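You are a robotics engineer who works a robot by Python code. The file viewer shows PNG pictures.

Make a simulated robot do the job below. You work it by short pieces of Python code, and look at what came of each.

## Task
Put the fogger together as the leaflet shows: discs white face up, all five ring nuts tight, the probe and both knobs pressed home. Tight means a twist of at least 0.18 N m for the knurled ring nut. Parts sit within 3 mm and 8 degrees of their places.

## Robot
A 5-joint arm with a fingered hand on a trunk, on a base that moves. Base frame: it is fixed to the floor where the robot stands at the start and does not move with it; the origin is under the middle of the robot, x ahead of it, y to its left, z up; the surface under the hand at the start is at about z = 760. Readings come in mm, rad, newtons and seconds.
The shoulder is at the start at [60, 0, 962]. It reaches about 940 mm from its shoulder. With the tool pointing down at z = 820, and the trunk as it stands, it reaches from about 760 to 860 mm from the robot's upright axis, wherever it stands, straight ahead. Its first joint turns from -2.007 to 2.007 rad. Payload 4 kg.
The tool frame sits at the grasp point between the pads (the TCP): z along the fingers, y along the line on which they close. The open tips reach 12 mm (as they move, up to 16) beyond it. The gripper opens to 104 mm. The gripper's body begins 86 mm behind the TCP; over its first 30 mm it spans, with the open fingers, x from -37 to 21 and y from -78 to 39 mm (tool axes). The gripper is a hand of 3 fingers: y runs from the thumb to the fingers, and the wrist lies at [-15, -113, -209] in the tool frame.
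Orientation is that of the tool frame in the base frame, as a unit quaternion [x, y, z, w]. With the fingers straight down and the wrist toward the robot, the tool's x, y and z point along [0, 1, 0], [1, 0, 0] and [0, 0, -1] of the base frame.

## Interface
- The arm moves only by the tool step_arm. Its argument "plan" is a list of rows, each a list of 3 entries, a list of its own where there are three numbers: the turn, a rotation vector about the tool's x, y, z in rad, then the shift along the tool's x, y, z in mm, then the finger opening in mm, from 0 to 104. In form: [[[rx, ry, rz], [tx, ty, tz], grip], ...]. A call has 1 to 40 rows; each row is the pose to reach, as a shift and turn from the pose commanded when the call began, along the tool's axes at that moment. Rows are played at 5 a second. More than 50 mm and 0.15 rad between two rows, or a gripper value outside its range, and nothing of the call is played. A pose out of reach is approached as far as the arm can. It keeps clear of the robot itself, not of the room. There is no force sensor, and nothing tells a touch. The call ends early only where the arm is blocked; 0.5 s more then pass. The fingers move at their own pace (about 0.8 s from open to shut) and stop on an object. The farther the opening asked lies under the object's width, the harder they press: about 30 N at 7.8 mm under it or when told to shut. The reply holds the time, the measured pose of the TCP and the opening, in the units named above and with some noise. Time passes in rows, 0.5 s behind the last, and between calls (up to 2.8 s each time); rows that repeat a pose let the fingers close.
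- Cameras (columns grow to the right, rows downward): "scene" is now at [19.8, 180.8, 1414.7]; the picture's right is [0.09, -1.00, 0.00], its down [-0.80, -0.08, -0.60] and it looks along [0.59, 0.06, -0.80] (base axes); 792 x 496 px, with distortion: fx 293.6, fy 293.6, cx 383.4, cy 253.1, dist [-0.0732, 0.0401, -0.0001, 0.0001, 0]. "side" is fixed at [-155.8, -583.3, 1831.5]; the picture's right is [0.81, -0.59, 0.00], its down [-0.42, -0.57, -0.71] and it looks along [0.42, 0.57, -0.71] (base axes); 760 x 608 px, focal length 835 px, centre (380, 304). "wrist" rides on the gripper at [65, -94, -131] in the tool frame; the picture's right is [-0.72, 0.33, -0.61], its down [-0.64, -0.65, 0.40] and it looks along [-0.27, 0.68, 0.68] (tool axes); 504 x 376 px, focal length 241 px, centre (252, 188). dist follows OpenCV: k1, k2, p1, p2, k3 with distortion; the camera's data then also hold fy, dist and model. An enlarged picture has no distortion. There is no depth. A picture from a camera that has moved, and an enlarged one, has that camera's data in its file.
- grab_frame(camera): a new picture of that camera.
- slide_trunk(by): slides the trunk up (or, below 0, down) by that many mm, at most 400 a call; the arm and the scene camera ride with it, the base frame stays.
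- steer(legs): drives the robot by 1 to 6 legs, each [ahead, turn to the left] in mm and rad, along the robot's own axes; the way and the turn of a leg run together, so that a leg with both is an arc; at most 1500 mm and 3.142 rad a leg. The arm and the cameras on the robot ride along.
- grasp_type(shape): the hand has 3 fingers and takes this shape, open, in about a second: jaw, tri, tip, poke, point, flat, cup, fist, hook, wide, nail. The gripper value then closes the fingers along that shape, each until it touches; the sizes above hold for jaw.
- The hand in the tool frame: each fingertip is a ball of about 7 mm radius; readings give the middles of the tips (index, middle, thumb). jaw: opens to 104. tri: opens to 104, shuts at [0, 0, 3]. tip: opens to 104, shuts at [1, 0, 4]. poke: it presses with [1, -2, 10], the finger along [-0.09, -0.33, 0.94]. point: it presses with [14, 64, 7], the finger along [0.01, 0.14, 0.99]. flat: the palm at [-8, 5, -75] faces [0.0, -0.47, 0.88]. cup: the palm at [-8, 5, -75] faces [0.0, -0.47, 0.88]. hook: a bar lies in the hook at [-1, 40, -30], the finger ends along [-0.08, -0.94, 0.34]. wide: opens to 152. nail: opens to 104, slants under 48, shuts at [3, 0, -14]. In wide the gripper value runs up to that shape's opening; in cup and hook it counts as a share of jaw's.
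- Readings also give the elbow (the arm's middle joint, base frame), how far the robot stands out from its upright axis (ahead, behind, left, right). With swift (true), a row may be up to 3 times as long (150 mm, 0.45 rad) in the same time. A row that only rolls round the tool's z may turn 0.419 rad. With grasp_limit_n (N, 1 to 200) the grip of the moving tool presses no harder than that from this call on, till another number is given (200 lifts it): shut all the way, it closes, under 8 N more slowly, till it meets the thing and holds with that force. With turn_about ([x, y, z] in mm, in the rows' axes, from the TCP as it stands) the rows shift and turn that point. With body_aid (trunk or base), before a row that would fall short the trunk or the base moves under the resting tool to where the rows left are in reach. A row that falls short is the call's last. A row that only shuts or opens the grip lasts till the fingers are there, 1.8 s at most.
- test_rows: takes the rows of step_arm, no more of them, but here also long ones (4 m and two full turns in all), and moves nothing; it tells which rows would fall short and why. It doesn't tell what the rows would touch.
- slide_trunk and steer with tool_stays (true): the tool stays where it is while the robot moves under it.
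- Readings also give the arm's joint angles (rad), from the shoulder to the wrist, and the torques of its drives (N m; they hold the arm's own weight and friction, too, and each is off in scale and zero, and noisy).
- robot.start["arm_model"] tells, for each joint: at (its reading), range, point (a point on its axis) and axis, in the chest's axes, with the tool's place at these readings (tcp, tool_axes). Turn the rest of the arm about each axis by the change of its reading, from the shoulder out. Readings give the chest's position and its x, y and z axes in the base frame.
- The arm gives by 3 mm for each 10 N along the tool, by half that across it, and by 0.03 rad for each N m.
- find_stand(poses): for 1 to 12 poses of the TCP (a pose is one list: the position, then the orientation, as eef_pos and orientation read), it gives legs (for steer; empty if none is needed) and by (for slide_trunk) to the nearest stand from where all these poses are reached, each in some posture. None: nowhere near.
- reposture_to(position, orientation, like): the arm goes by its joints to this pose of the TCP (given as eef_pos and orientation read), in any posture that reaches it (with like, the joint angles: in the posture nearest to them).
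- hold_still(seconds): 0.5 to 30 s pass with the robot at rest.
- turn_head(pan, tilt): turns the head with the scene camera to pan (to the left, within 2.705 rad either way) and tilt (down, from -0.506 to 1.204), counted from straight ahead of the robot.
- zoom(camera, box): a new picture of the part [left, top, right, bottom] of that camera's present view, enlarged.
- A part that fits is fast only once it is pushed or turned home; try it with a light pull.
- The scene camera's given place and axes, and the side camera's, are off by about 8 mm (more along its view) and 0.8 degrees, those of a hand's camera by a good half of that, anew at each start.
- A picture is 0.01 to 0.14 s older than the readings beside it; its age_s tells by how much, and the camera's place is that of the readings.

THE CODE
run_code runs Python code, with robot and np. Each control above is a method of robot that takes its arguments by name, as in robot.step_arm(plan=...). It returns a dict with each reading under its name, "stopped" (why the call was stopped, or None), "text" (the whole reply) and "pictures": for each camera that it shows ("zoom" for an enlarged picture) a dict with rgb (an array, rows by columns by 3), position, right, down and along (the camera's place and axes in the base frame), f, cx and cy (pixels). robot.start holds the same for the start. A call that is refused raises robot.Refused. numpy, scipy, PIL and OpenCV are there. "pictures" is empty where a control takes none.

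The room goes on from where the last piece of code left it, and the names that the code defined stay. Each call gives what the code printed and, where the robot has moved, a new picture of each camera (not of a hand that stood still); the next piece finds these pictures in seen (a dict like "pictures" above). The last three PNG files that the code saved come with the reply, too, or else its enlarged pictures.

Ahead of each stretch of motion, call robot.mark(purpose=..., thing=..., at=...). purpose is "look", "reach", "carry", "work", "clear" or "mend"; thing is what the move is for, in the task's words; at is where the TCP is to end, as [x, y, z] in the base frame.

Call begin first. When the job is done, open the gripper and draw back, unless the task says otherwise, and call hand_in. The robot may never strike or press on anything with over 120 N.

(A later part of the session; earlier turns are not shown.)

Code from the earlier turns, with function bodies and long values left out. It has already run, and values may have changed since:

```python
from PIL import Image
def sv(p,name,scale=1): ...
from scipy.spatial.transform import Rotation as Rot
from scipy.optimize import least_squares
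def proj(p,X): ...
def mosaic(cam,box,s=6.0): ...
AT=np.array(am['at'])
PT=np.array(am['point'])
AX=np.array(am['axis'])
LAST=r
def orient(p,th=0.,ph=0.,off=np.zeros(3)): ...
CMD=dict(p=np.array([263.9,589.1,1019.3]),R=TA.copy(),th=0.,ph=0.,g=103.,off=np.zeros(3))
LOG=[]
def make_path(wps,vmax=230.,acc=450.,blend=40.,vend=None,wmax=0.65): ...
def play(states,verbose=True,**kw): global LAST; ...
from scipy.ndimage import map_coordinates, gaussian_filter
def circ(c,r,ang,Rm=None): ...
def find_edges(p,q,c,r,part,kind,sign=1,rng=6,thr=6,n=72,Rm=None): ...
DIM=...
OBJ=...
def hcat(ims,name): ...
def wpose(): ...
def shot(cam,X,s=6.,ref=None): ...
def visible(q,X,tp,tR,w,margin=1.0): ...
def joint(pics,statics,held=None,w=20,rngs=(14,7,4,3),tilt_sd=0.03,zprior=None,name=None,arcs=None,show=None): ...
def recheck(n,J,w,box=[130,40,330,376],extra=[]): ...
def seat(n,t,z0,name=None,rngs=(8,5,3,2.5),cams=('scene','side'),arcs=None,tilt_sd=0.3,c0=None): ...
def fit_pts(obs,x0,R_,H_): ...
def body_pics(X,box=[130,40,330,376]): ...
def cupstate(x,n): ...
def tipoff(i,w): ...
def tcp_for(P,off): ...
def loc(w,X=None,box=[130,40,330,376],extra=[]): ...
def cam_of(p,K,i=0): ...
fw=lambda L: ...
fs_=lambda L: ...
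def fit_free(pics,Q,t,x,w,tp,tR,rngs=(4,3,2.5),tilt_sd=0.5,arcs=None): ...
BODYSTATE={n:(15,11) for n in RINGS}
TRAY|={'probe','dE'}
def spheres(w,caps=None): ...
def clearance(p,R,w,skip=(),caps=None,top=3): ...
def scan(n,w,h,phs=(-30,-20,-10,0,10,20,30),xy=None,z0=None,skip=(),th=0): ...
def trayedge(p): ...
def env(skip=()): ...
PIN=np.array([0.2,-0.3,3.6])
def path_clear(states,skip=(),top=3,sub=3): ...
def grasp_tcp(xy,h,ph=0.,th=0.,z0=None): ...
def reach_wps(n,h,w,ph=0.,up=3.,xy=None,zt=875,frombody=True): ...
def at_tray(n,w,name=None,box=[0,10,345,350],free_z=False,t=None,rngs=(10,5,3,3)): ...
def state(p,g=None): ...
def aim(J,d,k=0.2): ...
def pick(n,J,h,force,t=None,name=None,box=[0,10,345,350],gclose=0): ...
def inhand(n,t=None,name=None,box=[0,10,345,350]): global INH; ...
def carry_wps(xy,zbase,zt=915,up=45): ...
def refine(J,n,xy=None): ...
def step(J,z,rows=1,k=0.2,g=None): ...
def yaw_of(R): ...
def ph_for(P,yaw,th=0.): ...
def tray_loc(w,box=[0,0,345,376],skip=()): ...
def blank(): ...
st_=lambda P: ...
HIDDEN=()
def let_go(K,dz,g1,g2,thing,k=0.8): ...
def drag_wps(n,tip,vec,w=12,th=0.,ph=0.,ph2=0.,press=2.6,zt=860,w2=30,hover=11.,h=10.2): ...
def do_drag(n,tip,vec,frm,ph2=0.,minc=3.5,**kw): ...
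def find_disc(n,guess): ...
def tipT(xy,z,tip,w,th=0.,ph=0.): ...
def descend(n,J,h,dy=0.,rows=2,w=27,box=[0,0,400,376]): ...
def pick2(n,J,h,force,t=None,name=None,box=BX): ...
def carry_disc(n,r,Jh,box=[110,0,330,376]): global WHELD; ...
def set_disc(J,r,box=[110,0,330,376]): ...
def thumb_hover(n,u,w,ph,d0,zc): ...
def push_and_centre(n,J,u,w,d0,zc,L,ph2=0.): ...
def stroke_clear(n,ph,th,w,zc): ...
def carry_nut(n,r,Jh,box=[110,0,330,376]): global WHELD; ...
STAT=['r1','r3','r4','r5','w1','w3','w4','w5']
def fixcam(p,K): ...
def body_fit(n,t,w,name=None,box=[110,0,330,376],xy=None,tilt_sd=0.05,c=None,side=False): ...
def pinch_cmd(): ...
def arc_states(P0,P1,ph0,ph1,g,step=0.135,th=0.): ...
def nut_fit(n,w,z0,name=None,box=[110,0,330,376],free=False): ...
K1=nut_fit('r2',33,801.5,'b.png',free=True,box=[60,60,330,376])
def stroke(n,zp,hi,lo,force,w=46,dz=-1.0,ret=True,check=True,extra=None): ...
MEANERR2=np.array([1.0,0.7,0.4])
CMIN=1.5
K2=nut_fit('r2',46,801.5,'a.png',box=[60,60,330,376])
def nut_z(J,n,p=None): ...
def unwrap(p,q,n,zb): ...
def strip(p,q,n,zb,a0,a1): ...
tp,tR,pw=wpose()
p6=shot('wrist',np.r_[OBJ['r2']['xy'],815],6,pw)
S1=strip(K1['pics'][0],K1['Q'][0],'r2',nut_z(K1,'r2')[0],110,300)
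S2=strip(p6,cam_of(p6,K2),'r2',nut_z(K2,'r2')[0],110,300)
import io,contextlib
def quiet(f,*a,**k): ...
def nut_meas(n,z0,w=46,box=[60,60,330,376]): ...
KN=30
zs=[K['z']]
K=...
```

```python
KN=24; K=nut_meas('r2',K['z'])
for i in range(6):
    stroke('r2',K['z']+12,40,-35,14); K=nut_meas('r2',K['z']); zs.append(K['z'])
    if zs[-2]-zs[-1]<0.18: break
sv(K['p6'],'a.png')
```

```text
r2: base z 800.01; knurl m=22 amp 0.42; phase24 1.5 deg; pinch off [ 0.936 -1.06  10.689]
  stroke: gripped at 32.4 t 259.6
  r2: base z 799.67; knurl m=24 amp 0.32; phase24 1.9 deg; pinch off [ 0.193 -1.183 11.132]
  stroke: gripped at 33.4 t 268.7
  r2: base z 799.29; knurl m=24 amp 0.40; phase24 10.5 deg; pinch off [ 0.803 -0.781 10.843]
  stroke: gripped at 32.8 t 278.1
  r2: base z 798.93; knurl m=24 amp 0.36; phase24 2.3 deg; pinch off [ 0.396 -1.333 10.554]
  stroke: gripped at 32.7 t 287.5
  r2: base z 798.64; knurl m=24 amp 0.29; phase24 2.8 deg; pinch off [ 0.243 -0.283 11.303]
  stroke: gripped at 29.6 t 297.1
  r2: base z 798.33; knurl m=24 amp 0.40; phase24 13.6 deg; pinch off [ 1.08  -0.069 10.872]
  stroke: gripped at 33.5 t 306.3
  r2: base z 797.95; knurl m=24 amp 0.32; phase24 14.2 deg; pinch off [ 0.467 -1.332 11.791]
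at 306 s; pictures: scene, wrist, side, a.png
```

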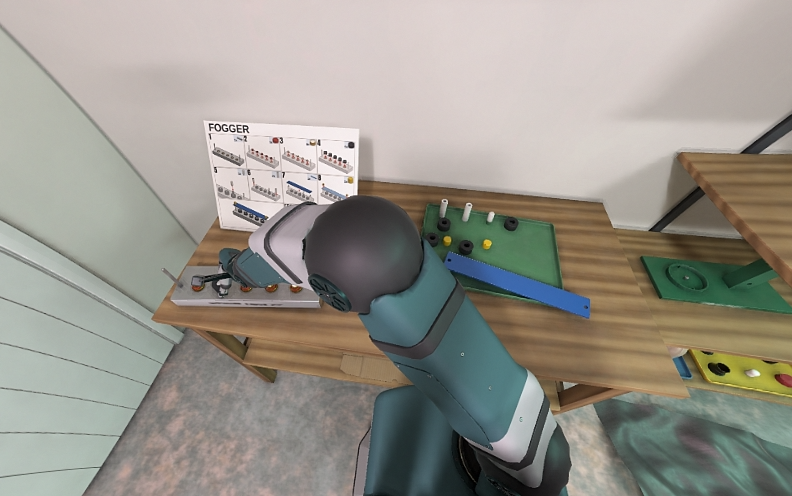

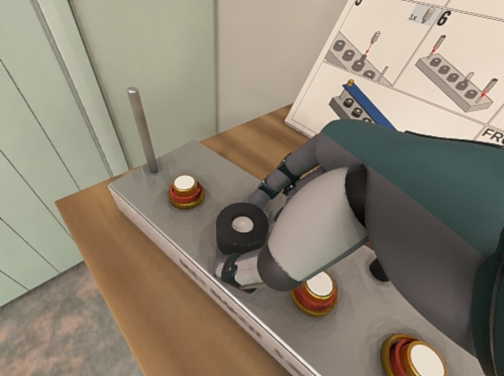

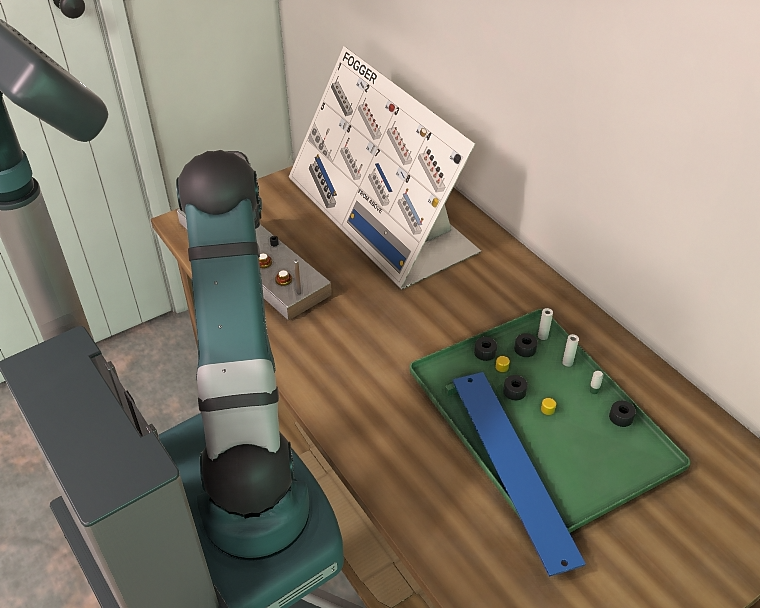

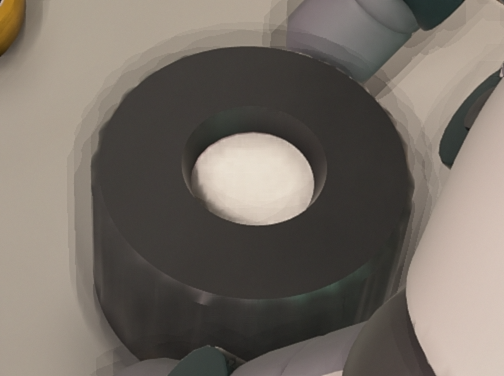

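```python
def dev():
    K=quiet(joint,[mosaic('wrist',[60,60,330,376],s=3.5)],dict(wrist=STAT),w=33,rngs=(12,6,3))
    print('   world rot dev',Rot.from_matrix(K['tR']@CMD['R'].T).as_rotvec(),'pos',K['tp']-CMD['p'],'tips',LAST['fingertips'][0],LAST['fingertips'][2])
for i in range(3):
    stroke('r2',K['z']+12,40,-35,14,extra=dev); K=nut_meas('r2',K['z']); zs.append(K['z'])
    if zs[-2]-zs[-1]<0.18: break
sv(K['p6'],'a.png')
```

```text
n=17 t=314.9 cmd=[339.329 607.714 811.384] err=[-1.729  0.886  0.816] rot=[ 0.001 -0.001 -0.007] w=29.1 tips=[0.6, 23.1, 4.9],[-3.3, -23.2, 2.2] tq=[0.12, -16.69, 2.87, -4.78, -0.02, -0.38, 0.4] chest=961.7
   world rot dev [-0.001 -0.009  0.008] pos [0.022 1.926 1.117] tips [0.6, 23.1, 4.9] [-3.3, -23.2, 2.2]
  stroke: gripped at 30.6 t 316.2
  r2: base z 797.88; knurl m=24 amp 0.40; phase24 9.4 deg; pinch off [ 0.059 -0.611 10.26 ]
at 316 s; pictures: scene, wrist, side, a.png
```

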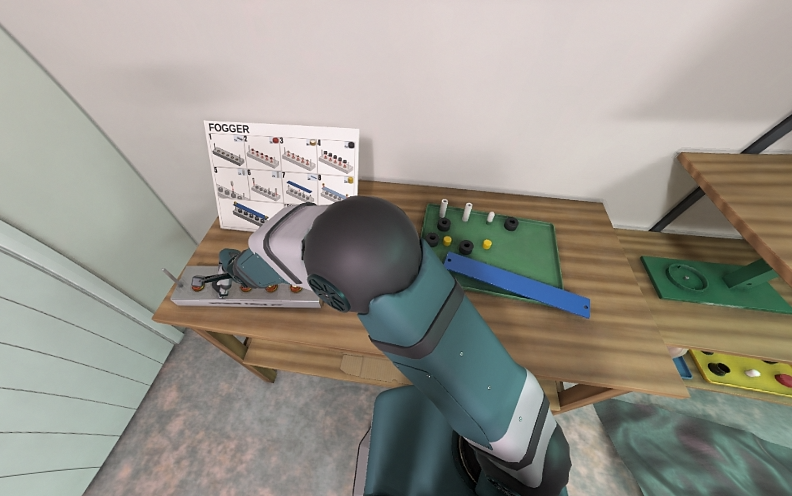

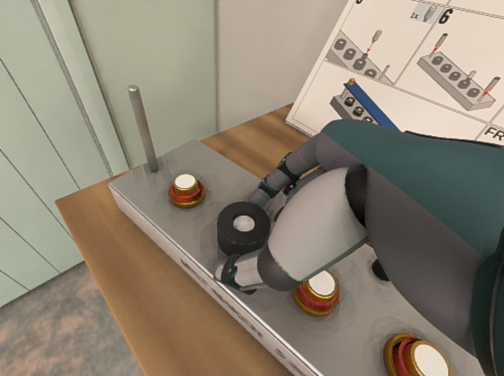

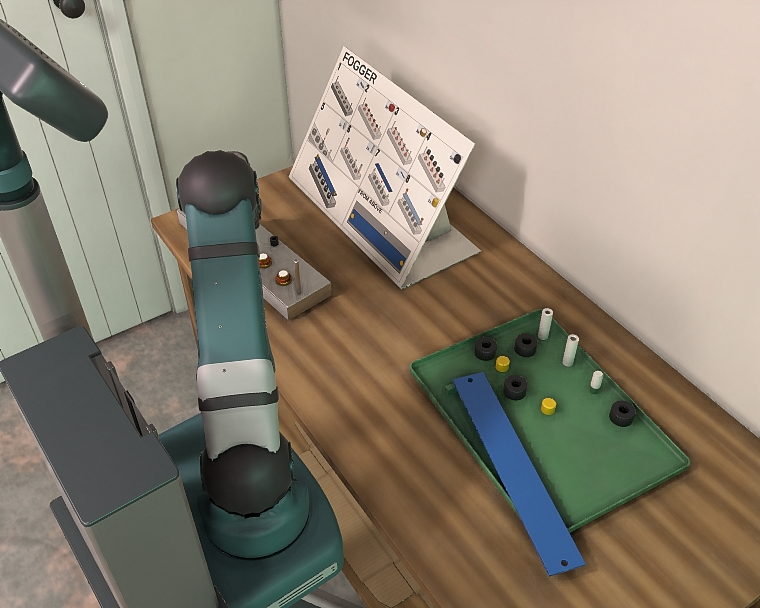

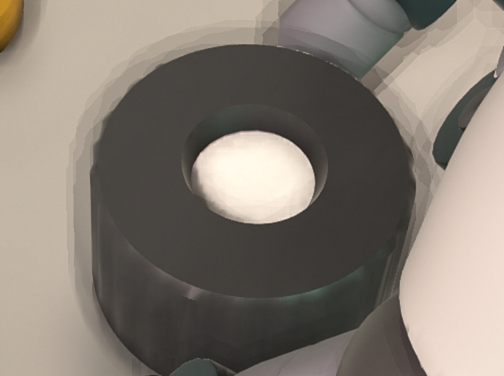

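```python
def jac(q,P):
    R=np.eye(3); t=np.array([0,0,961.7]); rows=[]
    for i in [0,1,3,5,6]:
        a=AX[i]/np.linalg.norm(AX[i]); aw=R@a; pw_=t+R@PT[i]; rows.append(np.r_[np.cross(aw,P-pw_)/1000,aw])
        Ri=Rot.from_rotvec(a*(q[i]-AT[i])).as_matrix(); t=t+R@(PT[i]-Ri@PT[i]); R=R@Ri
    return np.array(rows)
IDX=[0,1,3,5,6]
L=[l for l in LOG[-26:] if l['width']>43 and abs(l['joint angles'][6]-LOG[-1]['joint angles'][6])<0.05]
T0=np.array([l['joint torques'] for l in L])[:,IDX]; print(len(L),T0.mean(0),T0.std(0))
l=LOG[-2]; dT=np.array(l['joint torques'])[IDX]-T0.mean(0); Jm=jac(l['joint angles'],np.r_[OBJ['r2']['xy'],809]); print(dT); print(Jm)
def wrench(dT,Jm,sd=np.array([.35,.45,.3,.07,.06])):
    pr=np.array([10,10,10,.08,.08,1.]); A=np.vstack([-Jm/sd[:,None],np.diag(1/pr)]); b=np.r_[dT/sd,np.zeros(6)]
    x=np.linalg.lstsq(A,b,rcond=None)[0]; return x,np.sqrt(np.diag(np.linalg.inv(A.T@A)))
print(wrench(dT,Jm))
dv=[Rot.from_matrix(Rot.from_quat(l['orientation']).as_matrix()@l['cR'].T).as_rotvec() for l in L]; print(np.mean(dv,0),np.std(dv,0),Rot.from_matrix(Rot.from_quat(l['orientation']).as_matrix()@l['cR'].T).as_rotvec())
blank()
```

```text
11 [  0.781 -17.79   -6.597  -1.084   0.194] [0.245 0.399 0.247 0.022 0.052]
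[-0.661  1.1    1.817  0.704  0.206]
[[ 0.61  -0.279 -0.     0.     0.    -1.   ]
 [-0.071 -0.135 -0.67  -0.886  0.463  0.   ]
 [-0.187 -0.357 -0.439 -0.886  0.463  0.   ]
 [-0.077 -0.146 -0.173 -0.886  0.463  0.   ]
 [ 0.     0.026  0.027  0.351  0.671 -0.653]]
(array([ 2.861,  2.324,  0.897, -0.006, -0.001,  0.438]), array([0.673, 1.032, 0.883, 0.077, 0.079, 0.128]))
[-0.001 -0.001  0.   ] [0.002 0.002 0.002] [ 0.001 -0.003  0.007]
at 316 s; pictures: a.png
```

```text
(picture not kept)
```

```python
def torque_report(n):
    l,l0=LOG[-2],LOG[-1]
    L=[x for x in LOG[-30:] if x['width']>42 and np.abs(np.array(x['joint angles'])-l0['joint angles']).max()<0.04]
    T0=np.array([x['joint torques'] for x in L])[:,IDX].mean(0); dT=np.array(l['joint torques'])[IDX]-T0
    x,sd=wrench(dT,jac(l['joint angles'],np.r_[OBJ[n]['xy'],809]))
    yw=lambda x: Rot.from_matrix(Rot.from_quat(x['orientation']).as_matrix()@x['cR'].T).as_rotvec()[2]
    print(f"  twist from drives {x[5]:.2f}+-{sd[5]:.2f} N m; wrist gave {yw(l):.4f} rad (after release {yw(l0):.4f}) -> {(yw(l)-yw(l0))/0.03:.2f} N m; force {x[:3]}")
stroke('r2',K['z']+12,-5,-35,19,extra=dev); torque_report('r2'); K=nut_meas('r2',K['z'])
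blank()
```

```text
n=7 t=320.8 cmd=[339.329 607.714 811.317] err=[-3.329  2.586  0.683] rot=[ 0.002 -0.001 -0.01 ] w=30.8 tips=[1.7, 22.9, 3.6],[-5.7, -20.6, 1.6] tq=[0.04, -16.3, 2.96, -5.01, 0.01, -0.6, 0.37] chest=961.8
   world rot dev [-0.    -0.006  0.015] pos [-1.58   2.492  1.022] tips [1.7, 22.9, 3.6] [-5.7, -20.6, 1.6]
  stroke: gripped at 34.1 t 322.1
  twist from drives 0.37+-0.13 N m; wrist gave 0.0094 rad (after release 0.0027) -> 0.22 N m; force [1.922 0.344 2.003]
  r2: base z 797.94; knurl m=24 amp 0.37; phase24 4.6 deg; pinch off [-0.283 -0.194 10.32 ]
at 322 s; pictures: scene, wrist, side, a.png
```

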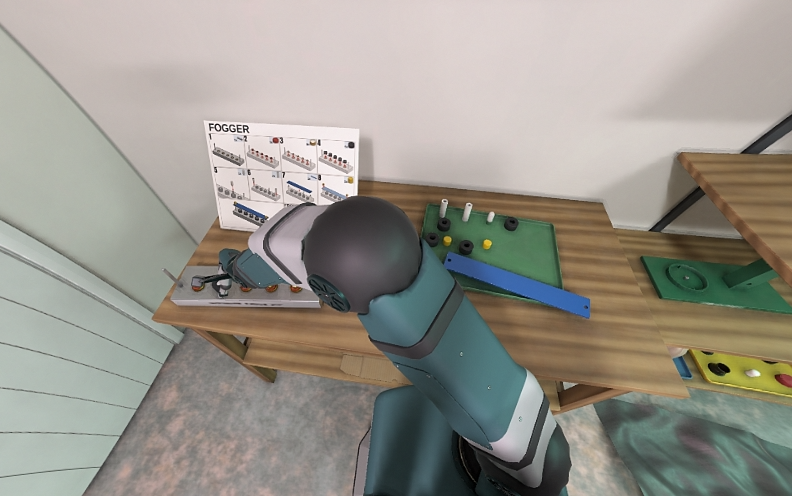

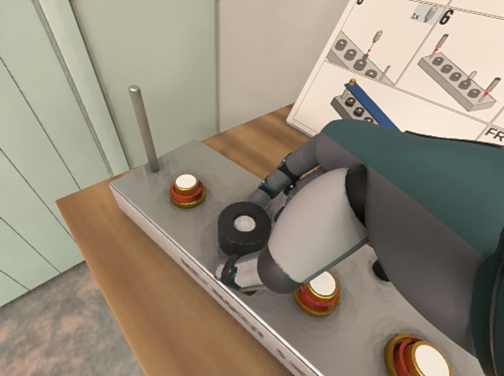

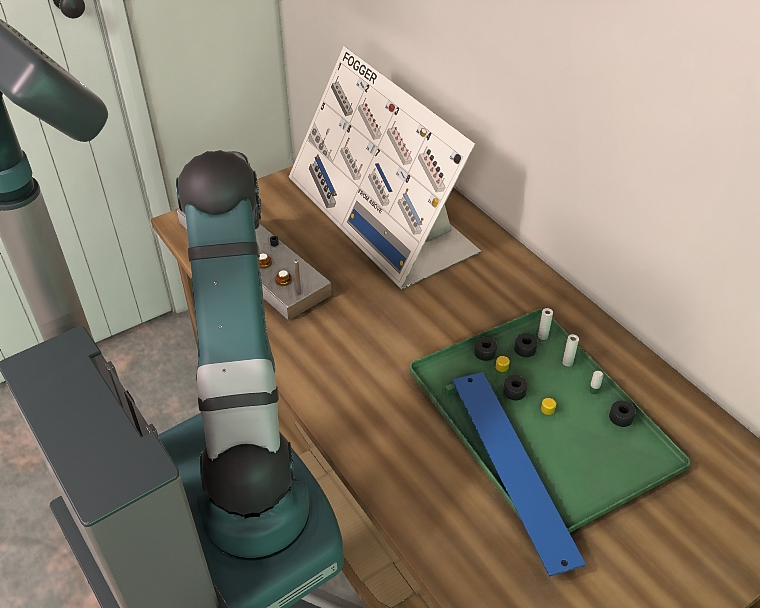

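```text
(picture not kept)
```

```python
OBJ['n2']=dict(t='nut',xy=OBJ['r2']['xy'].copy(),z=797.92); BODYSTATE['r2']=(19,21); 
for n in ['r1','r3','r4','r5']: BODYSTATE[n]=(13,12)
STAT=['r1','r4','r5','w1','w4','w5','n2']
for zc in (814,811): print('r3',zc,[(phd,stroke_clear('r3',np.radians(phd),0,44,zc)[0]) for phd in (-38,-35,-30,10,15,20,25,30,40)])
scan('nC',46,16.5,phs=(10,15,20,25)); scan('nE',45,19.3,phs=(-35,-30,-25,-20,-10,0))
ph=np.radians(20); R=orient(np.r_[OBJ['nC']['xy'],780],0,ph); xy=OBJ['nC']['xy']+R[:2,1]*0.5
wps=reach_wps('nC',16.5,47,ph,up=4,xy=xy); st=make_path(wps); pc=path_clear(st,skip=('nC','r2')); print(len(st),pc)
assert pc[0][0]>4.5
robot.mark(purpose='clear',thing='ring nut',at=(CMD['p']+[0,0,60]).tolist())
robot.mark(purpose='reach',thing='ring nut',at=grasp_tcp(OBJ['nC']['xy'],16.5,ph).tolist())
play(st); J=at_tray('nC',47,'a.png')
x,im=seat('r2','nut',797.9,tilt_sd=0.05); hcat(im,'b.png')
```

```text
r3 814 [(-38, (12.2, 'sock', 14)), (-35, (14.1, 'sock', 14)), (-30, (17.6, 'sock', 14)), (10, (6.3, 'r2', 1)), (15, (5.2, 'r2', 1)), (20, (4.7, 'r2', 0)), (25, (4.8, 'r2', 0)), (30, (5.5, 'r2', 0)), (40, (7.4, 'r2', 0))]
r3 811 [(-38, (9.3, 'sock', 14)), (-35, (11.2, 'sock', 14)), (-30, (14.8, 'sock', 14)), (10, (4.2, 'r2', 1)), (15, (3.2, 'r2', 1)), (20, (3.3, 'r2', 1)), (25, (4.1, 'r2', 0)), (30, (5.2, 'r2', 0)), (40, (7.4, 'r2', 0))]
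nC w46: 10:3.4 bar#6 | 15:4.7 bar#6 | 20:4.8 bar#7 | 25:4.2 bar#7 | 
nE w45: -35:2.2 rimB#0 | -30:1.1 rimB#0 | -25:-0.1 rimB#0 | -20:-1.1 rimB#0 | -10:-2.4 rimB#0 | 0:-2.6 rimB#0 | 
23 [(7.4, 'bar', 6), (13.4, 'kA', 1), (23.9, 'r3', 12)]
n=23 t=327.2 cmd=[537.733   3.212 784.243] err=[-1.533 -0.512  0.257] rot=[ 0.001 -0.001  0.003] w=46.4 tips=[-0.2, 29.8, 4.7],[0.8, -30.0, 2.8] tq=[1.14, -12.35, 2.9, -5.36, 0.04, -0.97, 0.27] chest=961.7
  fit {'wr:nA': (49, 0.11), 'wr:tA': (21, 0.22), 'wr:nE': (18, 0.7), 'wr:kA': (62, 0.39), 'wr:nB': (64, 0.29), 'wr:kB': (19, 0.16), 'wr:H': (49, 0.39), 'si:H': (40, 0.56), 'sc:H': (6, 0.23)}
  true TCP [538.83    2.617 784.431] - cmd [ 1.096 -0.594  0.188] rot [0.001 0.001 0.001]
  held [538.114   2.467 764.29 ] +- [0.187 0.122 0.159] tilt [ 0.    -0.001] +- [0.003 0.003] in tool [ 7.037 -0.703 18.873]
  r2 nut: off [0.193 0.465] base z 797.67 tilt [ 2.015 -1.977] deg, res 0.29
at 327 s; pictures: scene, wrist, side, a.png, b.png
```

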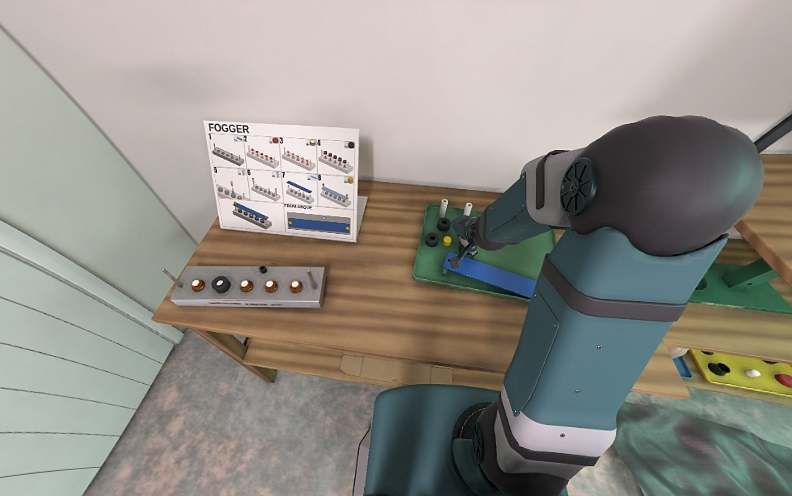

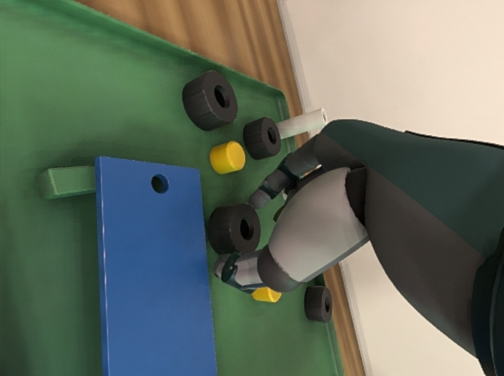

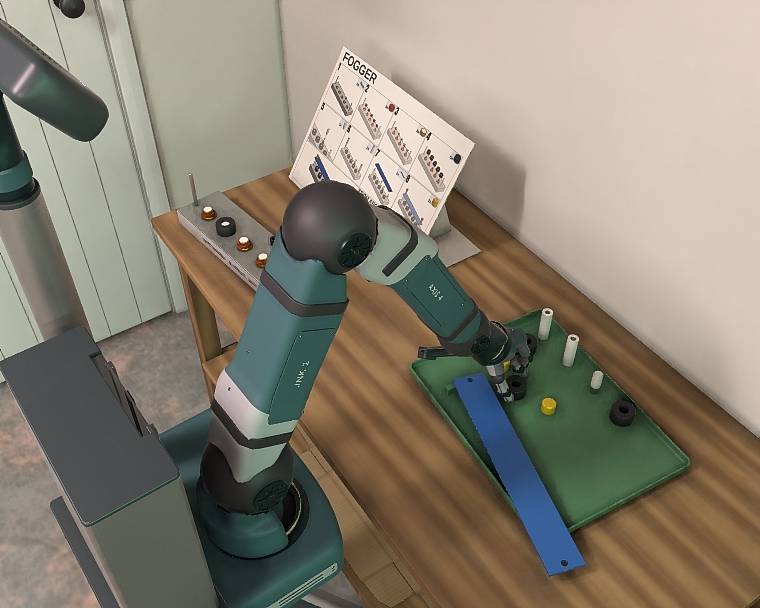

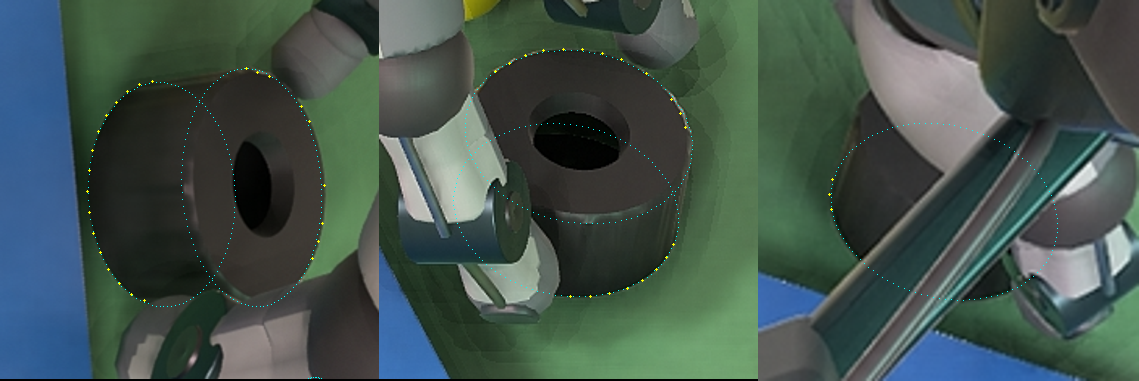

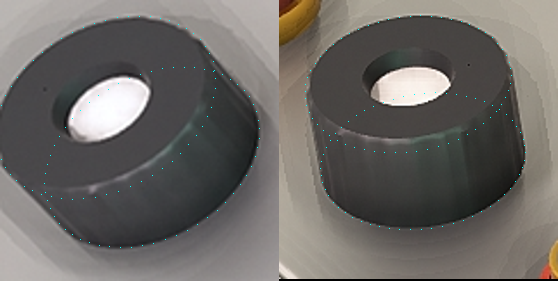

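```python
def seat_nut(r,J,lo,w=45,box=[110,0,330,376],mbox=[60,60,330,376]):
    K=J
    for it in range(3):
        step(K,804.5,k=0.2 if it==0 else 0.1); K=body_fit(r,'nut',35,box=box)
        if np.linalg.norm(K['d'])<1.0: break
    step(K,799.3,k=0.1); K=body_fit(r,'nut',35,'b.png',box=box)
    assert K['z']<802.3 and np.linalg.norm(K['d'])<1.0 and np.linalg.norm(K['tilt'])<0.09
    robot.mark(purpose='work',thing='ring nut',at=CMD['p'].tolist())
    P0=pinch_cmd(); S=arc_states(P0,P0+[0,0,0.3],CMD['ph'],np.radians(lo),0,step=0.125); S.append(np.r_[S[-1][:5],w]); play(np.array(S))
    return nut_meas(r,801.5,box=mbox)
def stroke1(n,zp,hi,lo,force,w=45,dz=-1.0,shift=0.):
    P=np.r_[OBJ[n]['xy'],zp]-MEANERR2
    S=arc_states(pinch_cmd(),P,CMD['ph'],np.radians(hi),w,step=0.145)
    pc=path_clear(np.array(S),skip=(n,)); assert pc[0][0]>CMIN,pc
    S.append(np.r_[S[-1][:5],0]); S+=arc_states(P,P+[0,0,dz],np.radians(hi),np.radians(lo),0,step=0.14); S.append(np.r_[S[-1][:5],w])
    play(np.array(S),verbose=False,grasp_limit_n=force)
def screw(n,K,hi,lo,nmax,w=45,mbox=[60,60,330,376],zstop=798.2,h=12.5):
    per=np.degrees(yaw_of(orient(np.r_[OBJ[n]['xy'],810],0,np.radians(hi)))-yaw_of(orient(np.r_[OBJ[n]['xy'],810],0,np.radians(lo))))/360*1.5; z0=K['z']
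    for i in range(nmax):
        if K['z']<797.9+per*0.8: print('  near the seat'); break
        stroke1(n,K['z']+h,hi,lo,14,w); K=nut_meas(n,K['z']-per,w=w,box=mbox)
        if i>=1 and z0-K['z']<0.5*per*(i+1): print('  not sinking'); break
    return K
Jh=pick('nC',J,16.3,10)
J=carry_nut('nC','r3',Jh)
K=seat_nut('r3',J,-35)
K=screw('r3',K,40,-35,2,w=44,h=13)
```

```text
n=2 t=328.6 cmd=[536.964   3.892 780.294] err=[-1.464 -1.592 -0.594] rot=[ 0.001 -0.001  0.004] w=30.7 tips=[-0.6, 20.8, 4.8],[-0.2, -25.1, 2.3] tq=[0.79, -11.29, 3.18, -5.51, 0.01, -0.93, 0.26] chest=961.7
  fit {'wr:nA': (49, 0.16), 'wr:tA': (10, 0.29), 'wr:nE': (20, 0.35), 'wr:kA': (59, 0.48), 'wr:nB': (59, 0.24), 'wr:kB': (27, 0.28), 'wr:H': (40, 0.46), 'si:H': (41, 0.45), 'sc:H': (5, 0.11)}
  true TCP [537.87    3.542 779.984] - cmd [ 0.906 -0.35  -0.309] rot [0.    0.    0.003]
  held [536.675   2.314 764.623] +- [0.303 0.187 0.249] tilt [ 0.008 -0.05 ] +- [0.018 0.014] in tool [ 4.688 -1.619 14.639]
  grip: lateral 0.44 h 15.51
[(7.6, 'bar', 7), (10.4, 'r2', 0), (13.2, 'kA', 1)]
n=23 t=333.7 cmd=[343.614 549.663 825.36 ] err=[-0.714 -0.263 -1.26 ] rot=[0.001 0.001 0.001] w=29.5 tips=[-0.6, 20.8, 4.8],[-1.4, -25.0, 2.4] tq=[0.66, -16.79, 3.2, -6.37, 0.06, -0.89, 0.24] chest=961.7
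  fit {'wr:r1': (35, 0.28), 'wr:r4': (35, 0.45), 'wr:w1': (72, 0.12), 'wr:w4': (72, 0.23), 'wr:n2': (56, 1.16)}
  true TCP [345.104 549.987 824.324] - cmd [ 1.491  0.324 -1.036] rot [-0.     0.001 -0.001]
  fit {'wr:r1': (35, 0.27), 'wr:r4': (35, 0.35), 'wr:w1': (72, 0.12), 'wr:w4': (72, 0.19), 'wr:n2': (56, 1.09), 'wr:H': (44, 0.29), 'sc:r1': (35, 0.11), 'sc:r4': (35, 0.13), 'sc:r5': (34, 0.16), 'sc:w1': (72, 0.17), 'sc:w4': (72, 0.2), 'sc:w5': (49, 0.2), 'sc:n2': (33, 0.67), 'sc:H': (6, 0.33)}
  true TCP [345.214 550.016 824.212] - cmd [ 1.601  0.353 -1.148] rot [-0.001  0.002 -0.001]
  held [345.945 548.077 809.779] +- [0.957 1.083 1.018] tilt [ 0.029 -0.038] +- [0.024 0.024] in tool [ 4.154 -1.919 13.845]
  base at [346.234 548.319 809.481] => shift [-1.587  0.301] slip [-0.694 -0.047 -0.42 ] tilt [ 1.686 -2.156]
n=1 t=334.3 cmd=[342.247 549.914 820.049] err=[-1.047  0.786 -0.649] rot=[0.002 0.003 0.003] w=29.5 tips=[-0.6, 20.8, 4.8],[-1.4, -25.0, 2.4] tq=[0.86, -17.15, 3.15, -7.09, 0.03, -0.98, 0.23] chest=961.7
  fit {'wr:r1': (35, 0.27), 'wr:r4': (35, 0.34), 'wr:w1': (72, 0.19), 'wr:w4': (72, 0.24), 'wr:n2': (48, 1.19)}
  true TCP [343.867 551.246 818.776] - cmd [ 1.62   1.332 -1.272] rot [-0.     0.002  0.   ]
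  fit {'wr:r1': (35, 0.27), 'wr:r4': (35, 0.33), 'wr:w1': (72, 0.19), 'wr:w4': (72, 0.18), 'wr:n2': (48, 1.21), 'wr:H': (38, 0.26), 'sc:r1': (34, 0.14), 'sc:r4': (35, 0.1), 'sc:r5': (32, 0.14), 'sc:w1': (72, 0.17), 'sc:w4': (72, 0.23), 'sc:w5': (37, 0.19), 'sc:n2': (27, 0.67), 'sc:H': (7, 1.29)}
  true TCP [343.985 551.277 818.658] - cmd [ 1.738  1.363 -1.391] rot [-0.001  0.003  0.   ]
  held [341.183 545.386 808.071] +- [1.215 1.387 1.347] tilt [-0.037  0.029] +- [0.027 0.019] in tool [ 6.01  -6.007  9.079]
  base at [344.599 548.236 804.545] => shift [0.048 0.384] slip [-0.585 -1.411 -1.119] tilt [-2.107  1.641]
n=1 t=334.9 cmd=[342.419 550.374 814.615] err=[-0.019  0.726  0.585] rot=[-0.    -0.001  0.003] w=29.7 tips=[-0.6, 20.8, 4.8],[-1.4, -25.0, 2.4] tq=[1.2, -15.02, 3.04, -5.65, 0.06, -0.72, 0.25] chest=961.8
  fit {'wr:r1': (35, 0.31), 'wr:r4': (35, 0.33), 'wr:w1': (72, 0.17), 'wr:w4': (72, 0.2), 'wr:n2': (45, 1.26)}
  true TCP [343.571 550.32  815.82 ] - cmd [ 1.152 -0.054  1.205] rot [-0.004  0.     0.002]
  fit {'wr:r1': (35, 0.29), 'wr:r4': (35, 0.3), 'wr:w1': (72, 0.18), 'wr:w4': (72, 0.19), 'wr:n2': (45, 1.25), 'wr:H': (46, 0.22), 'sc:r1': (32, 0.1), 'sc:r4': (35, 0.09), 'sc:r5': (30, 0.1), 'sc:w1': (72, 0.15), 'sc:w4': (72, 0.23), 'sc:w5': (33, 0.22), 'sc:n2': (24, 0.71), 'sc:H': (5, 0.08)}
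  true TCP [343.626 550.339 815.767] - cmd [ 1.208 -0.035  1.153] rot [-0.004  0.001  0.002]
  held [344.924 548.744 801.474] +- [0.719 0.837 0.775] tilt [ 0.031 -0.029] +- [0.021 0.016] in tool [ 3.595 -1.605 13.894]
  base at [345.023 548.827 801.373] => shift [-0.376 -0.207] slip [-1.148  0.101 -0.617] tilt [ 1.76  -1.642]
n=15 t=338.8 cmd=[344.559 548.077 814.298] err=[-0.759  1.123  0.502] rot=[-0.001  0.001 -0.002] w=45.2 tips=[-0.7, 30.2, 3.7],[0.6, -30.6, 2.7] tq=[1.28, -15.66, 3.18, -6.21, 0.06, -1.05, 0.15] chest=961.7
  r3: base z 801.47; knurl m=24 amp 0.32; phase24 9.1 deg; pinch off [-0.496  1.999  9.916]
  r3: base z 801.19; knurl m=24 amp 0.29; phase24 14.5 deg; pinch off [ 0.725 -0.235 12.513]
  r3: base z 800.94; knurl m=22 amp 0.40; phase24 14.7 deg; pinch off [-0.297 -0.486 12.045]
at 356 s; pictures: scene, wrist, side, a.png, b.png
```

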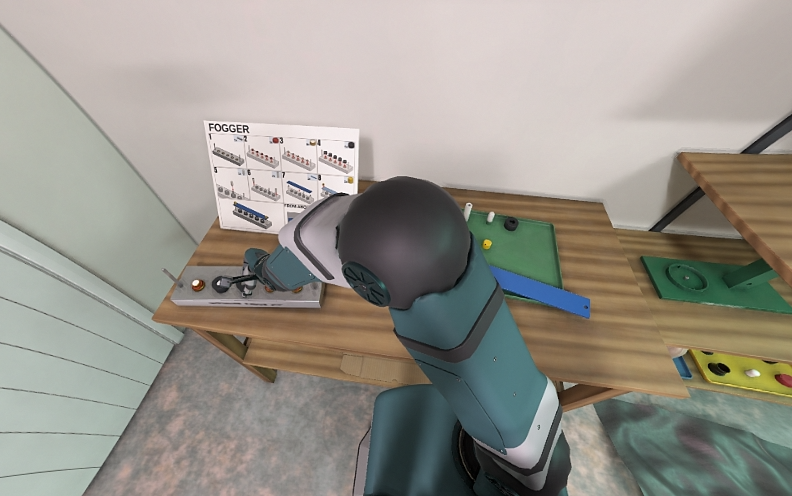

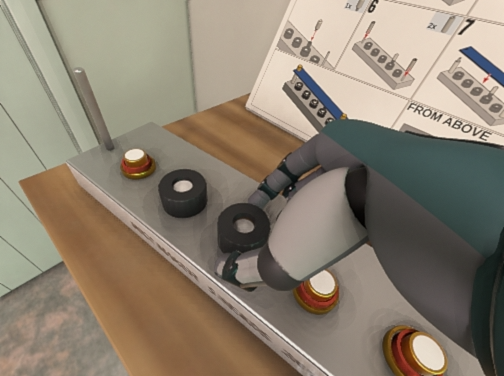

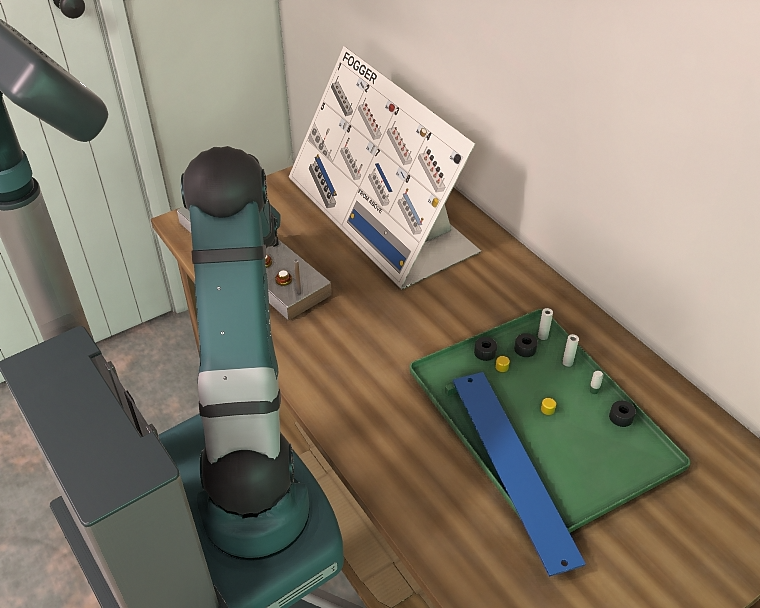

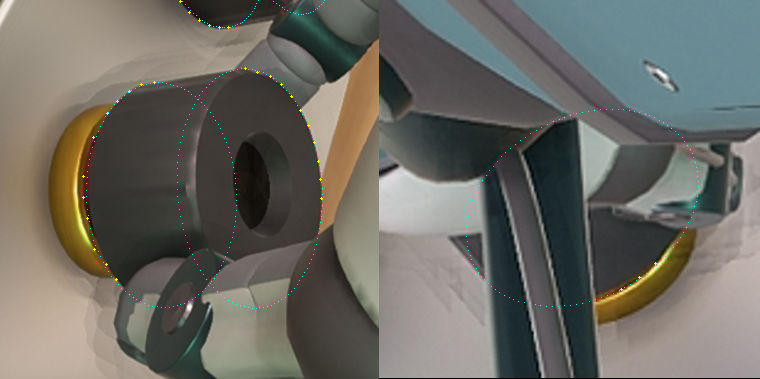

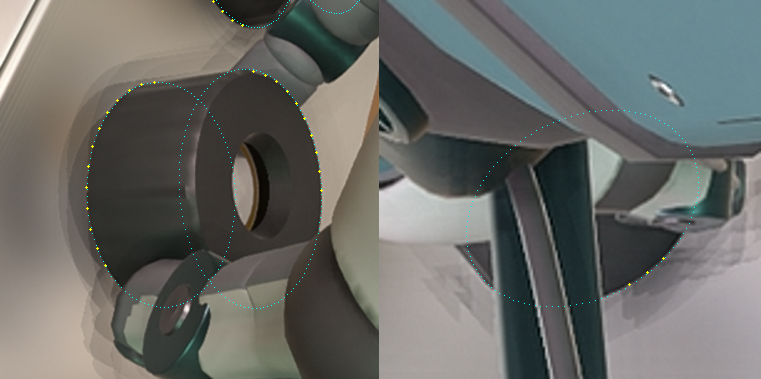

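```python
import inspect
print(CMD, K)
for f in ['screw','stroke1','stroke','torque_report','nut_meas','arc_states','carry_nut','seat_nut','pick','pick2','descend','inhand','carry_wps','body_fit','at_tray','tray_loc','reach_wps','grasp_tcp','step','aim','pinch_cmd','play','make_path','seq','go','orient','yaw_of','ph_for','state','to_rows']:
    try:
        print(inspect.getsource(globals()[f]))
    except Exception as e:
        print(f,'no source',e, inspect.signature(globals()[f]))
blank()
```

```text
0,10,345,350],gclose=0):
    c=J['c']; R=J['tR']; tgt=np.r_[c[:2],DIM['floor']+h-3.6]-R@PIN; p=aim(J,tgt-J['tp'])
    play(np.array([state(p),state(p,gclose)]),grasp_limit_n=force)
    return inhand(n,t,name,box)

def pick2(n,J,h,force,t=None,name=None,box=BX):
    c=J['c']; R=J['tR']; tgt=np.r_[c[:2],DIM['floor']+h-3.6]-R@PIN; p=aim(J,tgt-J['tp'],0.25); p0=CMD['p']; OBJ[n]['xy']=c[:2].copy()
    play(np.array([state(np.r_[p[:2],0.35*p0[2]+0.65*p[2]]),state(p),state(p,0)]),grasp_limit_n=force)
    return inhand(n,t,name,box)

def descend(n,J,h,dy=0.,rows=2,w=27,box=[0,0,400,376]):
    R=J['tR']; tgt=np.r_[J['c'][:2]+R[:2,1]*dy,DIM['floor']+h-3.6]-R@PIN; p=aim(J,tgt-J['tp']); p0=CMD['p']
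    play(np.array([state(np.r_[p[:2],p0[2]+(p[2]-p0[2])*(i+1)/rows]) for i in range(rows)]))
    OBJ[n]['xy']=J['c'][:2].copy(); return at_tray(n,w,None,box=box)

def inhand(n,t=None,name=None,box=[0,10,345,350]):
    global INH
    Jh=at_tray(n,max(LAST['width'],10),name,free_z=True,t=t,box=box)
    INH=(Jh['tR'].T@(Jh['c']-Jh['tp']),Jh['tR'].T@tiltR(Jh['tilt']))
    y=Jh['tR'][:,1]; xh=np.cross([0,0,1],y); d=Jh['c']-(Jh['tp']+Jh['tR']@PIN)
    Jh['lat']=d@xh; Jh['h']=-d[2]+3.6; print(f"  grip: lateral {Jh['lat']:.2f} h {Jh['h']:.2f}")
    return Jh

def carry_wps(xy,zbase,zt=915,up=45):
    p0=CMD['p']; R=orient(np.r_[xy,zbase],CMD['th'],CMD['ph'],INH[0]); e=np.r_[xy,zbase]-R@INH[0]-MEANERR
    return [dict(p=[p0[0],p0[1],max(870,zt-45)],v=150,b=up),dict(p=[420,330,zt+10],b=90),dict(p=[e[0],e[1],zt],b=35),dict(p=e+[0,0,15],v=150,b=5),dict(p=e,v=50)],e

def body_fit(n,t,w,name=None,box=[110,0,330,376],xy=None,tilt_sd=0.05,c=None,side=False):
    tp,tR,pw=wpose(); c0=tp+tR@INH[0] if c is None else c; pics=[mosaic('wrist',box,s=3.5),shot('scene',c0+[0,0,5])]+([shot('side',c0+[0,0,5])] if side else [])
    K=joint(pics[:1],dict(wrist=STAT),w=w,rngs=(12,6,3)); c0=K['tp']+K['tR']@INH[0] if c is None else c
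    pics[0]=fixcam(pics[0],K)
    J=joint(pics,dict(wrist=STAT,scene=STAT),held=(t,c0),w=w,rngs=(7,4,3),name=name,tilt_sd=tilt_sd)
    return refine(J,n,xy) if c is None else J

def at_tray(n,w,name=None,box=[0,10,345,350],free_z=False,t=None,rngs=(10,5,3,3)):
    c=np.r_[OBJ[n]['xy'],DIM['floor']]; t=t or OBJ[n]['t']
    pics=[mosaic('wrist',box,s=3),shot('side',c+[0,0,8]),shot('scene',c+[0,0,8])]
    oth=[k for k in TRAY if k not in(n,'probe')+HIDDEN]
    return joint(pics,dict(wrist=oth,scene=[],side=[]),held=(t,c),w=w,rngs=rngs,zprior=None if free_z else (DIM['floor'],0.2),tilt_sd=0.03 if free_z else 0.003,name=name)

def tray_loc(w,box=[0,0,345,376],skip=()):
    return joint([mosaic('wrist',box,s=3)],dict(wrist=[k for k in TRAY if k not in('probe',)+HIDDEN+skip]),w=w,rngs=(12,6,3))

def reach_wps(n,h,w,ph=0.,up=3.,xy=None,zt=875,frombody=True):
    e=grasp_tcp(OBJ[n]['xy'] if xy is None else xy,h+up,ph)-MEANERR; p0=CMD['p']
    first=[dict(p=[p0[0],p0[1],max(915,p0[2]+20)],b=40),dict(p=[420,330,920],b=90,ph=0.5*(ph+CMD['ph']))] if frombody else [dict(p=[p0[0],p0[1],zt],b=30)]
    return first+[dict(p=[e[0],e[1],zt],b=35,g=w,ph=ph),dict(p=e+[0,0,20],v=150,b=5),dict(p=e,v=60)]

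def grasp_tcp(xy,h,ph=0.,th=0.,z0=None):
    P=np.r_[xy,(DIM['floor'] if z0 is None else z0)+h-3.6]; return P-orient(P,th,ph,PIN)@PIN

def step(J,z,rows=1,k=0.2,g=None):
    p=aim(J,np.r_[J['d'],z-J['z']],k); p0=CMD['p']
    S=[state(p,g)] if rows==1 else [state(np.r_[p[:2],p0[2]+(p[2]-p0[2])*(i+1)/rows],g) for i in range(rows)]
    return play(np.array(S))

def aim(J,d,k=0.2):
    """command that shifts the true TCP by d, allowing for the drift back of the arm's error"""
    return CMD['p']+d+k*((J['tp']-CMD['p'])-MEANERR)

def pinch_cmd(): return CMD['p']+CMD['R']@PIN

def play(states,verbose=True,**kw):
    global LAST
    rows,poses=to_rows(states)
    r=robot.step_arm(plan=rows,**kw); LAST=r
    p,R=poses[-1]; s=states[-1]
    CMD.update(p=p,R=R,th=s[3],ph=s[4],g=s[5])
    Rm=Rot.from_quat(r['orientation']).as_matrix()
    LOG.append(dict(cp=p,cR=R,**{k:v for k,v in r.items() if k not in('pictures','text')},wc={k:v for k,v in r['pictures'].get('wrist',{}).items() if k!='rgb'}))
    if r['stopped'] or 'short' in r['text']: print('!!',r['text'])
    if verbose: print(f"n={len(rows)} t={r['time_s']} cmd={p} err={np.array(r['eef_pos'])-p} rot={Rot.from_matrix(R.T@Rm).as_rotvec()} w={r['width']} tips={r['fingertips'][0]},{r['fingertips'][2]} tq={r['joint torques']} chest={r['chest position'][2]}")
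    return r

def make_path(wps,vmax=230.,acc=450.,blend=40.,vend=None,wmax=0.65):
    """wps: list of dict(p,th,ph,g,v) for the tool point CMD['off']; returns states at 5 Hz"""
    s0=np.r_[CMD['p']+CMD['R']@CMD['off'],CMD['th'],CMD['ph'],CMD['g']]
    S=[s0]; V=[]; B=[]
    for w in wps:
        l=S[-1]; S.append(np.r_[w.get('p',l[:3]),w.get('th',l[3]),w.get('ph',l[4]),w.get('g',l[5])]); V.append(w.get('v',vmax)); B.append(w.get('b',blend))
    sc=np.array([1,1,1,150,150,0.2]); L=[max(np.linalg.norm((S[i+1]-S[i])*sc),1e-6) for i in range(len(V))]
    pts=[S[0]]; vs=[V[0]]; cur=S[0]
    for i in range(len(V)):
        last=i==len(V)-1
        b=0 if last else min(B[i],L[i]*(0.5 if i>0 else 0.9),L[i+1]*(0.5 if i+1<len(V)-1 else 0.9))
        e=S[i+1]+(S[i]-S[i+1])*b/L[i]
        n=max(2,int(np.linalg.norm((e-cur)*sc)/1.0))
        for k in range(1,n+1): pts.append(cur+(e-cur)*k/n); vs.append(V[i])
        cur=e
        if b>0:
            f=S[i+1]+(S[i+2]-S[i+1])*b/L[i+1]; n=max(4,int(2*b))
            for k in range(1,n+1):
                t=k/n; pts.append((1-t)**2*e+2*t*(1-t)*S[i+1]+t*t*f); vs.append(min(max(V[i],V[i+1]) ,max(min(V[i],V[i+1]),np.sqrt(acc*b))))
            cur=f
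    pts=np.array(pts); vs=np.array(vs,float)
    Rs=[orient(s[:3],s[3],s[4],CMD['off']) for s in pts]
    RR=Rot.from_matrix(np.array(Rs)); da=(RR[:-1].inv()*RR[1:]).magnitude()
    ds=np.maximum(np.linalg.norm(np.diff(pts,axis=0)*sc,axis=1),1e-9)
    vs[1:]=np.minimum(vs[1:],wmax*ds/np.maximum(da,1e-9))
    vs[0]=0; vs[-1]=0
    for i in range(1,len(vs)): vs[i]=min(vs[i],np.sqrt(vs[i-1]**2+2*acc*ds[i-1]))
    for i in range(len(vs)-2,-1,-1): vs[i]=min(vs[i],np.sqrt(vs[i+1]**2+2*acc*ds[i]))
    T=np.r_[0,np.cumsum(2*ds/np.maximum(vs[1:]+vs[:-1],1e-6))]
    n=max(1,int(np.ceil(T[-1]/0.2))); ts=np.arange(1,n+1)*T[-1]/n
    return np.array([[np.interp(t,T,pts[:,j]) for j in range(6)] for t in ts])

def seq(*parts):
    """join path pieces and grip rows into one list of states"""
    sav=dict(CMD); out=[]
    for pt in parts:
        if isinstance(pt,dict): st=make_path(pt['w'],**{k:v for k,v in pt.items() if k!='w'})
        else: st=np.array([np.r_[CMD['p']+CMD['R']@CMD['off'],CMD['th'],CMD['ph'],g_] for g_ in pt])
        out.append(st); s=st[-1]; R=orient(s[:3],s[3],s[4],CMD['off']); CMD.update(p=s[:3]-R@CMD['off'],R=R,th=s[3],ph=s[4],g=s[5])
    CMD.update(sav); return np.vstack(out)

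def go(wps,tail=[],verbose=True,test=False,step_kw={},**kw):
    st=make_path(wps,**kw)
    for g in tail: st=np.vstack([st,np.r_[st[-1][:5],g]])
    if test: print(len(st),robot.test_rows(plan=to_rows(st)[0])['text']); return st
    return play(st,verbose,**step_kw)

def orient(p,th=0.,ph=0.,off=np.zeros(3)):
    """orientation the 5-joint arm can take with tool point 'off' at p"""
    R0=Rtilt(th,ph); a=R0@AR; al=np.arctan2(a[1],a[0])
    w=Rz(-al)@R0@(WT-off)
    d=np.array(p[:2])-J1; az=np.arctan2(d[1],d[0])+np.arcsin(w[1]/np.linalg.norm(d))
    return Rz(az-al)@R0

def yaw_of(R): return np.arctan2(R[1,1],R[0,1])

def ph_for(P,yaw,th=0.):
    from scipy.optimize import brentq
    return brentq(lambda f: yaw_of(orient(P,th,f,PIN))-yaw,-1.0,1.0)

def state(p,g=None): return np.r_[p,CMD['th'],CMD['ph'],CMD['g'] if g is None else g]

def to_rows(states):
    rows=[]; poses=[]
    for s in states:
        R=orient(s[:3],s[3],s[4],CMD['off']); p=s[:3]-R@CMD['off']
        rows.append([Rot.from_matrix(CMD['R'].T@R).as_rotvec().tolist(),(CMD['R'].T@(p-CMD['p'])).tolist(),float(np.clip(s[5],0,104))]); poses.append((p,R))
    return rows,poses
at 356 s; pictures: a.png
```

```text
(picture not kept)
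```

```python
print(CMD, {k:v for k,v in K.items() if k in('z','c','d','tilt')})
blank()
```

```text
{'p': array([344.752, 545.962, 815.629]), 'R': array([[-0.304,  0.929, -0.213],
       [ 0.761,  0.371,  0.533],
       [ 0.574,  0.   , -0.819]]), 'th': np.float64(0.0), 'ph': np.float64(-0.6108652381980152), 'g': np.float64(44.0), 'off': array([0., 0., 0.])} {'c': array([344.647, 548.62 , 800.849]), 'tilt': array([0., 0.]), 'z': np.float64(800.9375512156695)}
at 356 s; pictures: a.png
```

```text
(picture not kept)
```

```python
print(OBJ); print(DIM); print(TRAY, HIDDEN, BODYSTATE, STAT)
blank()
```

```text
{'cupA': {'t': 'cup', 'xy': array([495.948,  83.411])}, 'cupB': {'t': 'cup', 'xy': array([612.3  ,   5.922])}, 'cupC': {'t': 'cup', 'xy': array([515.898, -71.51 ])}, 'cupD': {'t': 'cup', 'xy': array([ 544.777, -196.432])}, 'cupE': {'t': 'cup', 'xy': array([ 498.997, -195.19 ])}, 'dA': {'t': 'disc', 'xy': array([620.492, -39.461])}, 'dB': {'t': 'disc', 'xy': array([ 497.588, -125.297])}, 'dC': {'t': 'disc', 'xy': array([ 625.578, -191.702])}, 'dD': {'t': 'disc', 'xy': array([ 593.562, -207.059])}, 'nA': {'t': 'nut', 'xy': array([555.689,  96.101])}, 'nB': {'t': 'nut', 'xy': array([616.888,  61.575])}, 'nC': {'t': 'nut', 'xy': array([537.961,   2.527])}, 'nD': {'t': 'nut', 'xy': array([ 577.233, -144.3  ])}, 'nE': {'t': 'nut', 'xy': array([ 638.719, -137.561])}, 'kA': {'t': 'knob', 'xy': array([556.783,  53.997])}, 'kB': {'t': 'knob', 'xy': array([555.438, -56.935])}, 'tA': {'t': 'tube', 'xy': array([662.961,  65.641])}, 'tB': {'t': 'tube', 'xy': array([653.803,  -3.735])}, 'r1': {'t': 'ringf', 'xy': array([333.616, 672.118])}, 'r2': {'t': 'ringf', 'xy': array([339.118, 610.309])}, 'r3': {'t': 'ringf', 'xy': array([344.647, 548.62 ])}, 'r4': {'t': 'ringf', 'xy':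 array([350.156, 486.844])}, 'r5': {'t': 'ringf', 'xy': array([355.677, 425.128])}, 'probe': {'t': 'probe', 'xy': array([644.8, -72.6])}, 'dE': {'t': 'disc', 'xy': array([468.369, 114.231])}, 'w1': {'t': 'disc', 'xy': array([333.516, 672.068]), 'z': 806.0}, 'w2': {'t': 'disc', 'xy': array([339.058, 609.579]), 'z': 806.0}, 'w3': {'t': 'disc', 'xy': array([344.467, 548.41 ]), 'z': 806.0}, 'w4': {'t': 'disc', 'xy': array([349.876, 486.394]), 'z': 806.0}, 'w5': {'t': 'disc', 'xy': array([355.637, 424.188]), 'z': 806.0}, 'n2': {'t': 'nut', 'xy': array([339.118, 610.309]), 'z': 797.92}}
{'cupR': np.float64(12.225209456776385), 'cupH': np.float64(9.978273073449813), 'cupRi': 10.4, 'discR': 9.55, 'discH': np.float64(8.446755663052798), 'discW': np.float64(7.81417162492763), 'nutR': np.float64(18.85273851766966), 'nutH': np.float64(19.091748753013537), 'nutC': 8.3, 'knobR': np.float64(10.996673527818551), 'knobH': np.float64(16.359842068702616), 'tubeR': np.float64(9.012235852248473), 'tubeH': np.float64(59.72808413757011), 'tubeRi': 4.6, 'ringR': np.float64(14.885315906802846), 'ringH': np.float64(5.897071428930743), 'ringRi': 14.3, 'zero': 0.0, 'floor': np.float64(764.3920094750385), 'top': np.float64(797.2819097828456), 'R0': np.float64(6.840174181252994), 'R2': np.float64(7.975646303987029)}
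{'nA', 'tA', 'probe', 'nE', 'kA', 'tB', 'nB', 'kB'} () {'r1': (13, 12), 'r2': (19, 21), 'r3': (13, 12), 'r4': (13, 12), 'r5': (13, 12)} ['r1', 'r4', 'r5', 'w1', 'w4', 'w5', 'n2']
at 356 s; pictures: a.png
```

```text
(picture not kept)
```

```python
robot.mark(purpose='work',thing='ring nut',at=CMD['p'].tolist())
K=screw('r3',K,40,-35,12,w=44,h=13)
sv(K['p6']['rgb'],'a.png') if False else Image.fromarray(K['p6']['rgb']).save('a.png')
```

```text
r3: base z 800.41; knurl m=24 amp 0.40; phase24 7.4 deg; pinch off [ 0.626 -0.389 12.428]
  r3: base z 800.12; knurl m=24 amp 0.36; phase24 5.0 deg; pinch off [ 0.611 -0.628 12.544]
  r3: base z 799.93; knurl m=24 amp 0.33; phase24 2.8 deg; pinch off [ 0.747 -0.475 11.889]
  r3: base z 799.57; knurl m=24 amp 0.31; phase24 10.7 deg; pinch off [ 0.869  0.691 12.115]
  r3: base z 799.22; knurl m=24 amp 0.27; phase24 14.4 deg; pinch off [ 0.676  0.087 12.145]
  r3: base z 798.84; knurl m=24 amp 0.39; phase24 1.0 deg; pinch off [ 0.374  0.043 12.549]
  r3: base z 798.41; knurl m=24 amp 0.33; phase24 8.4 deg; pinch off [ 0.973  0.184 11.289]
  r3: base z 798.13; knurl m=24 amp 0.27; phase24 12.5 deg; pinch off [-0.02   0.049 12.426]
  near the seat
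at 425 s; pictures: scene, wrist, side, a.png
```

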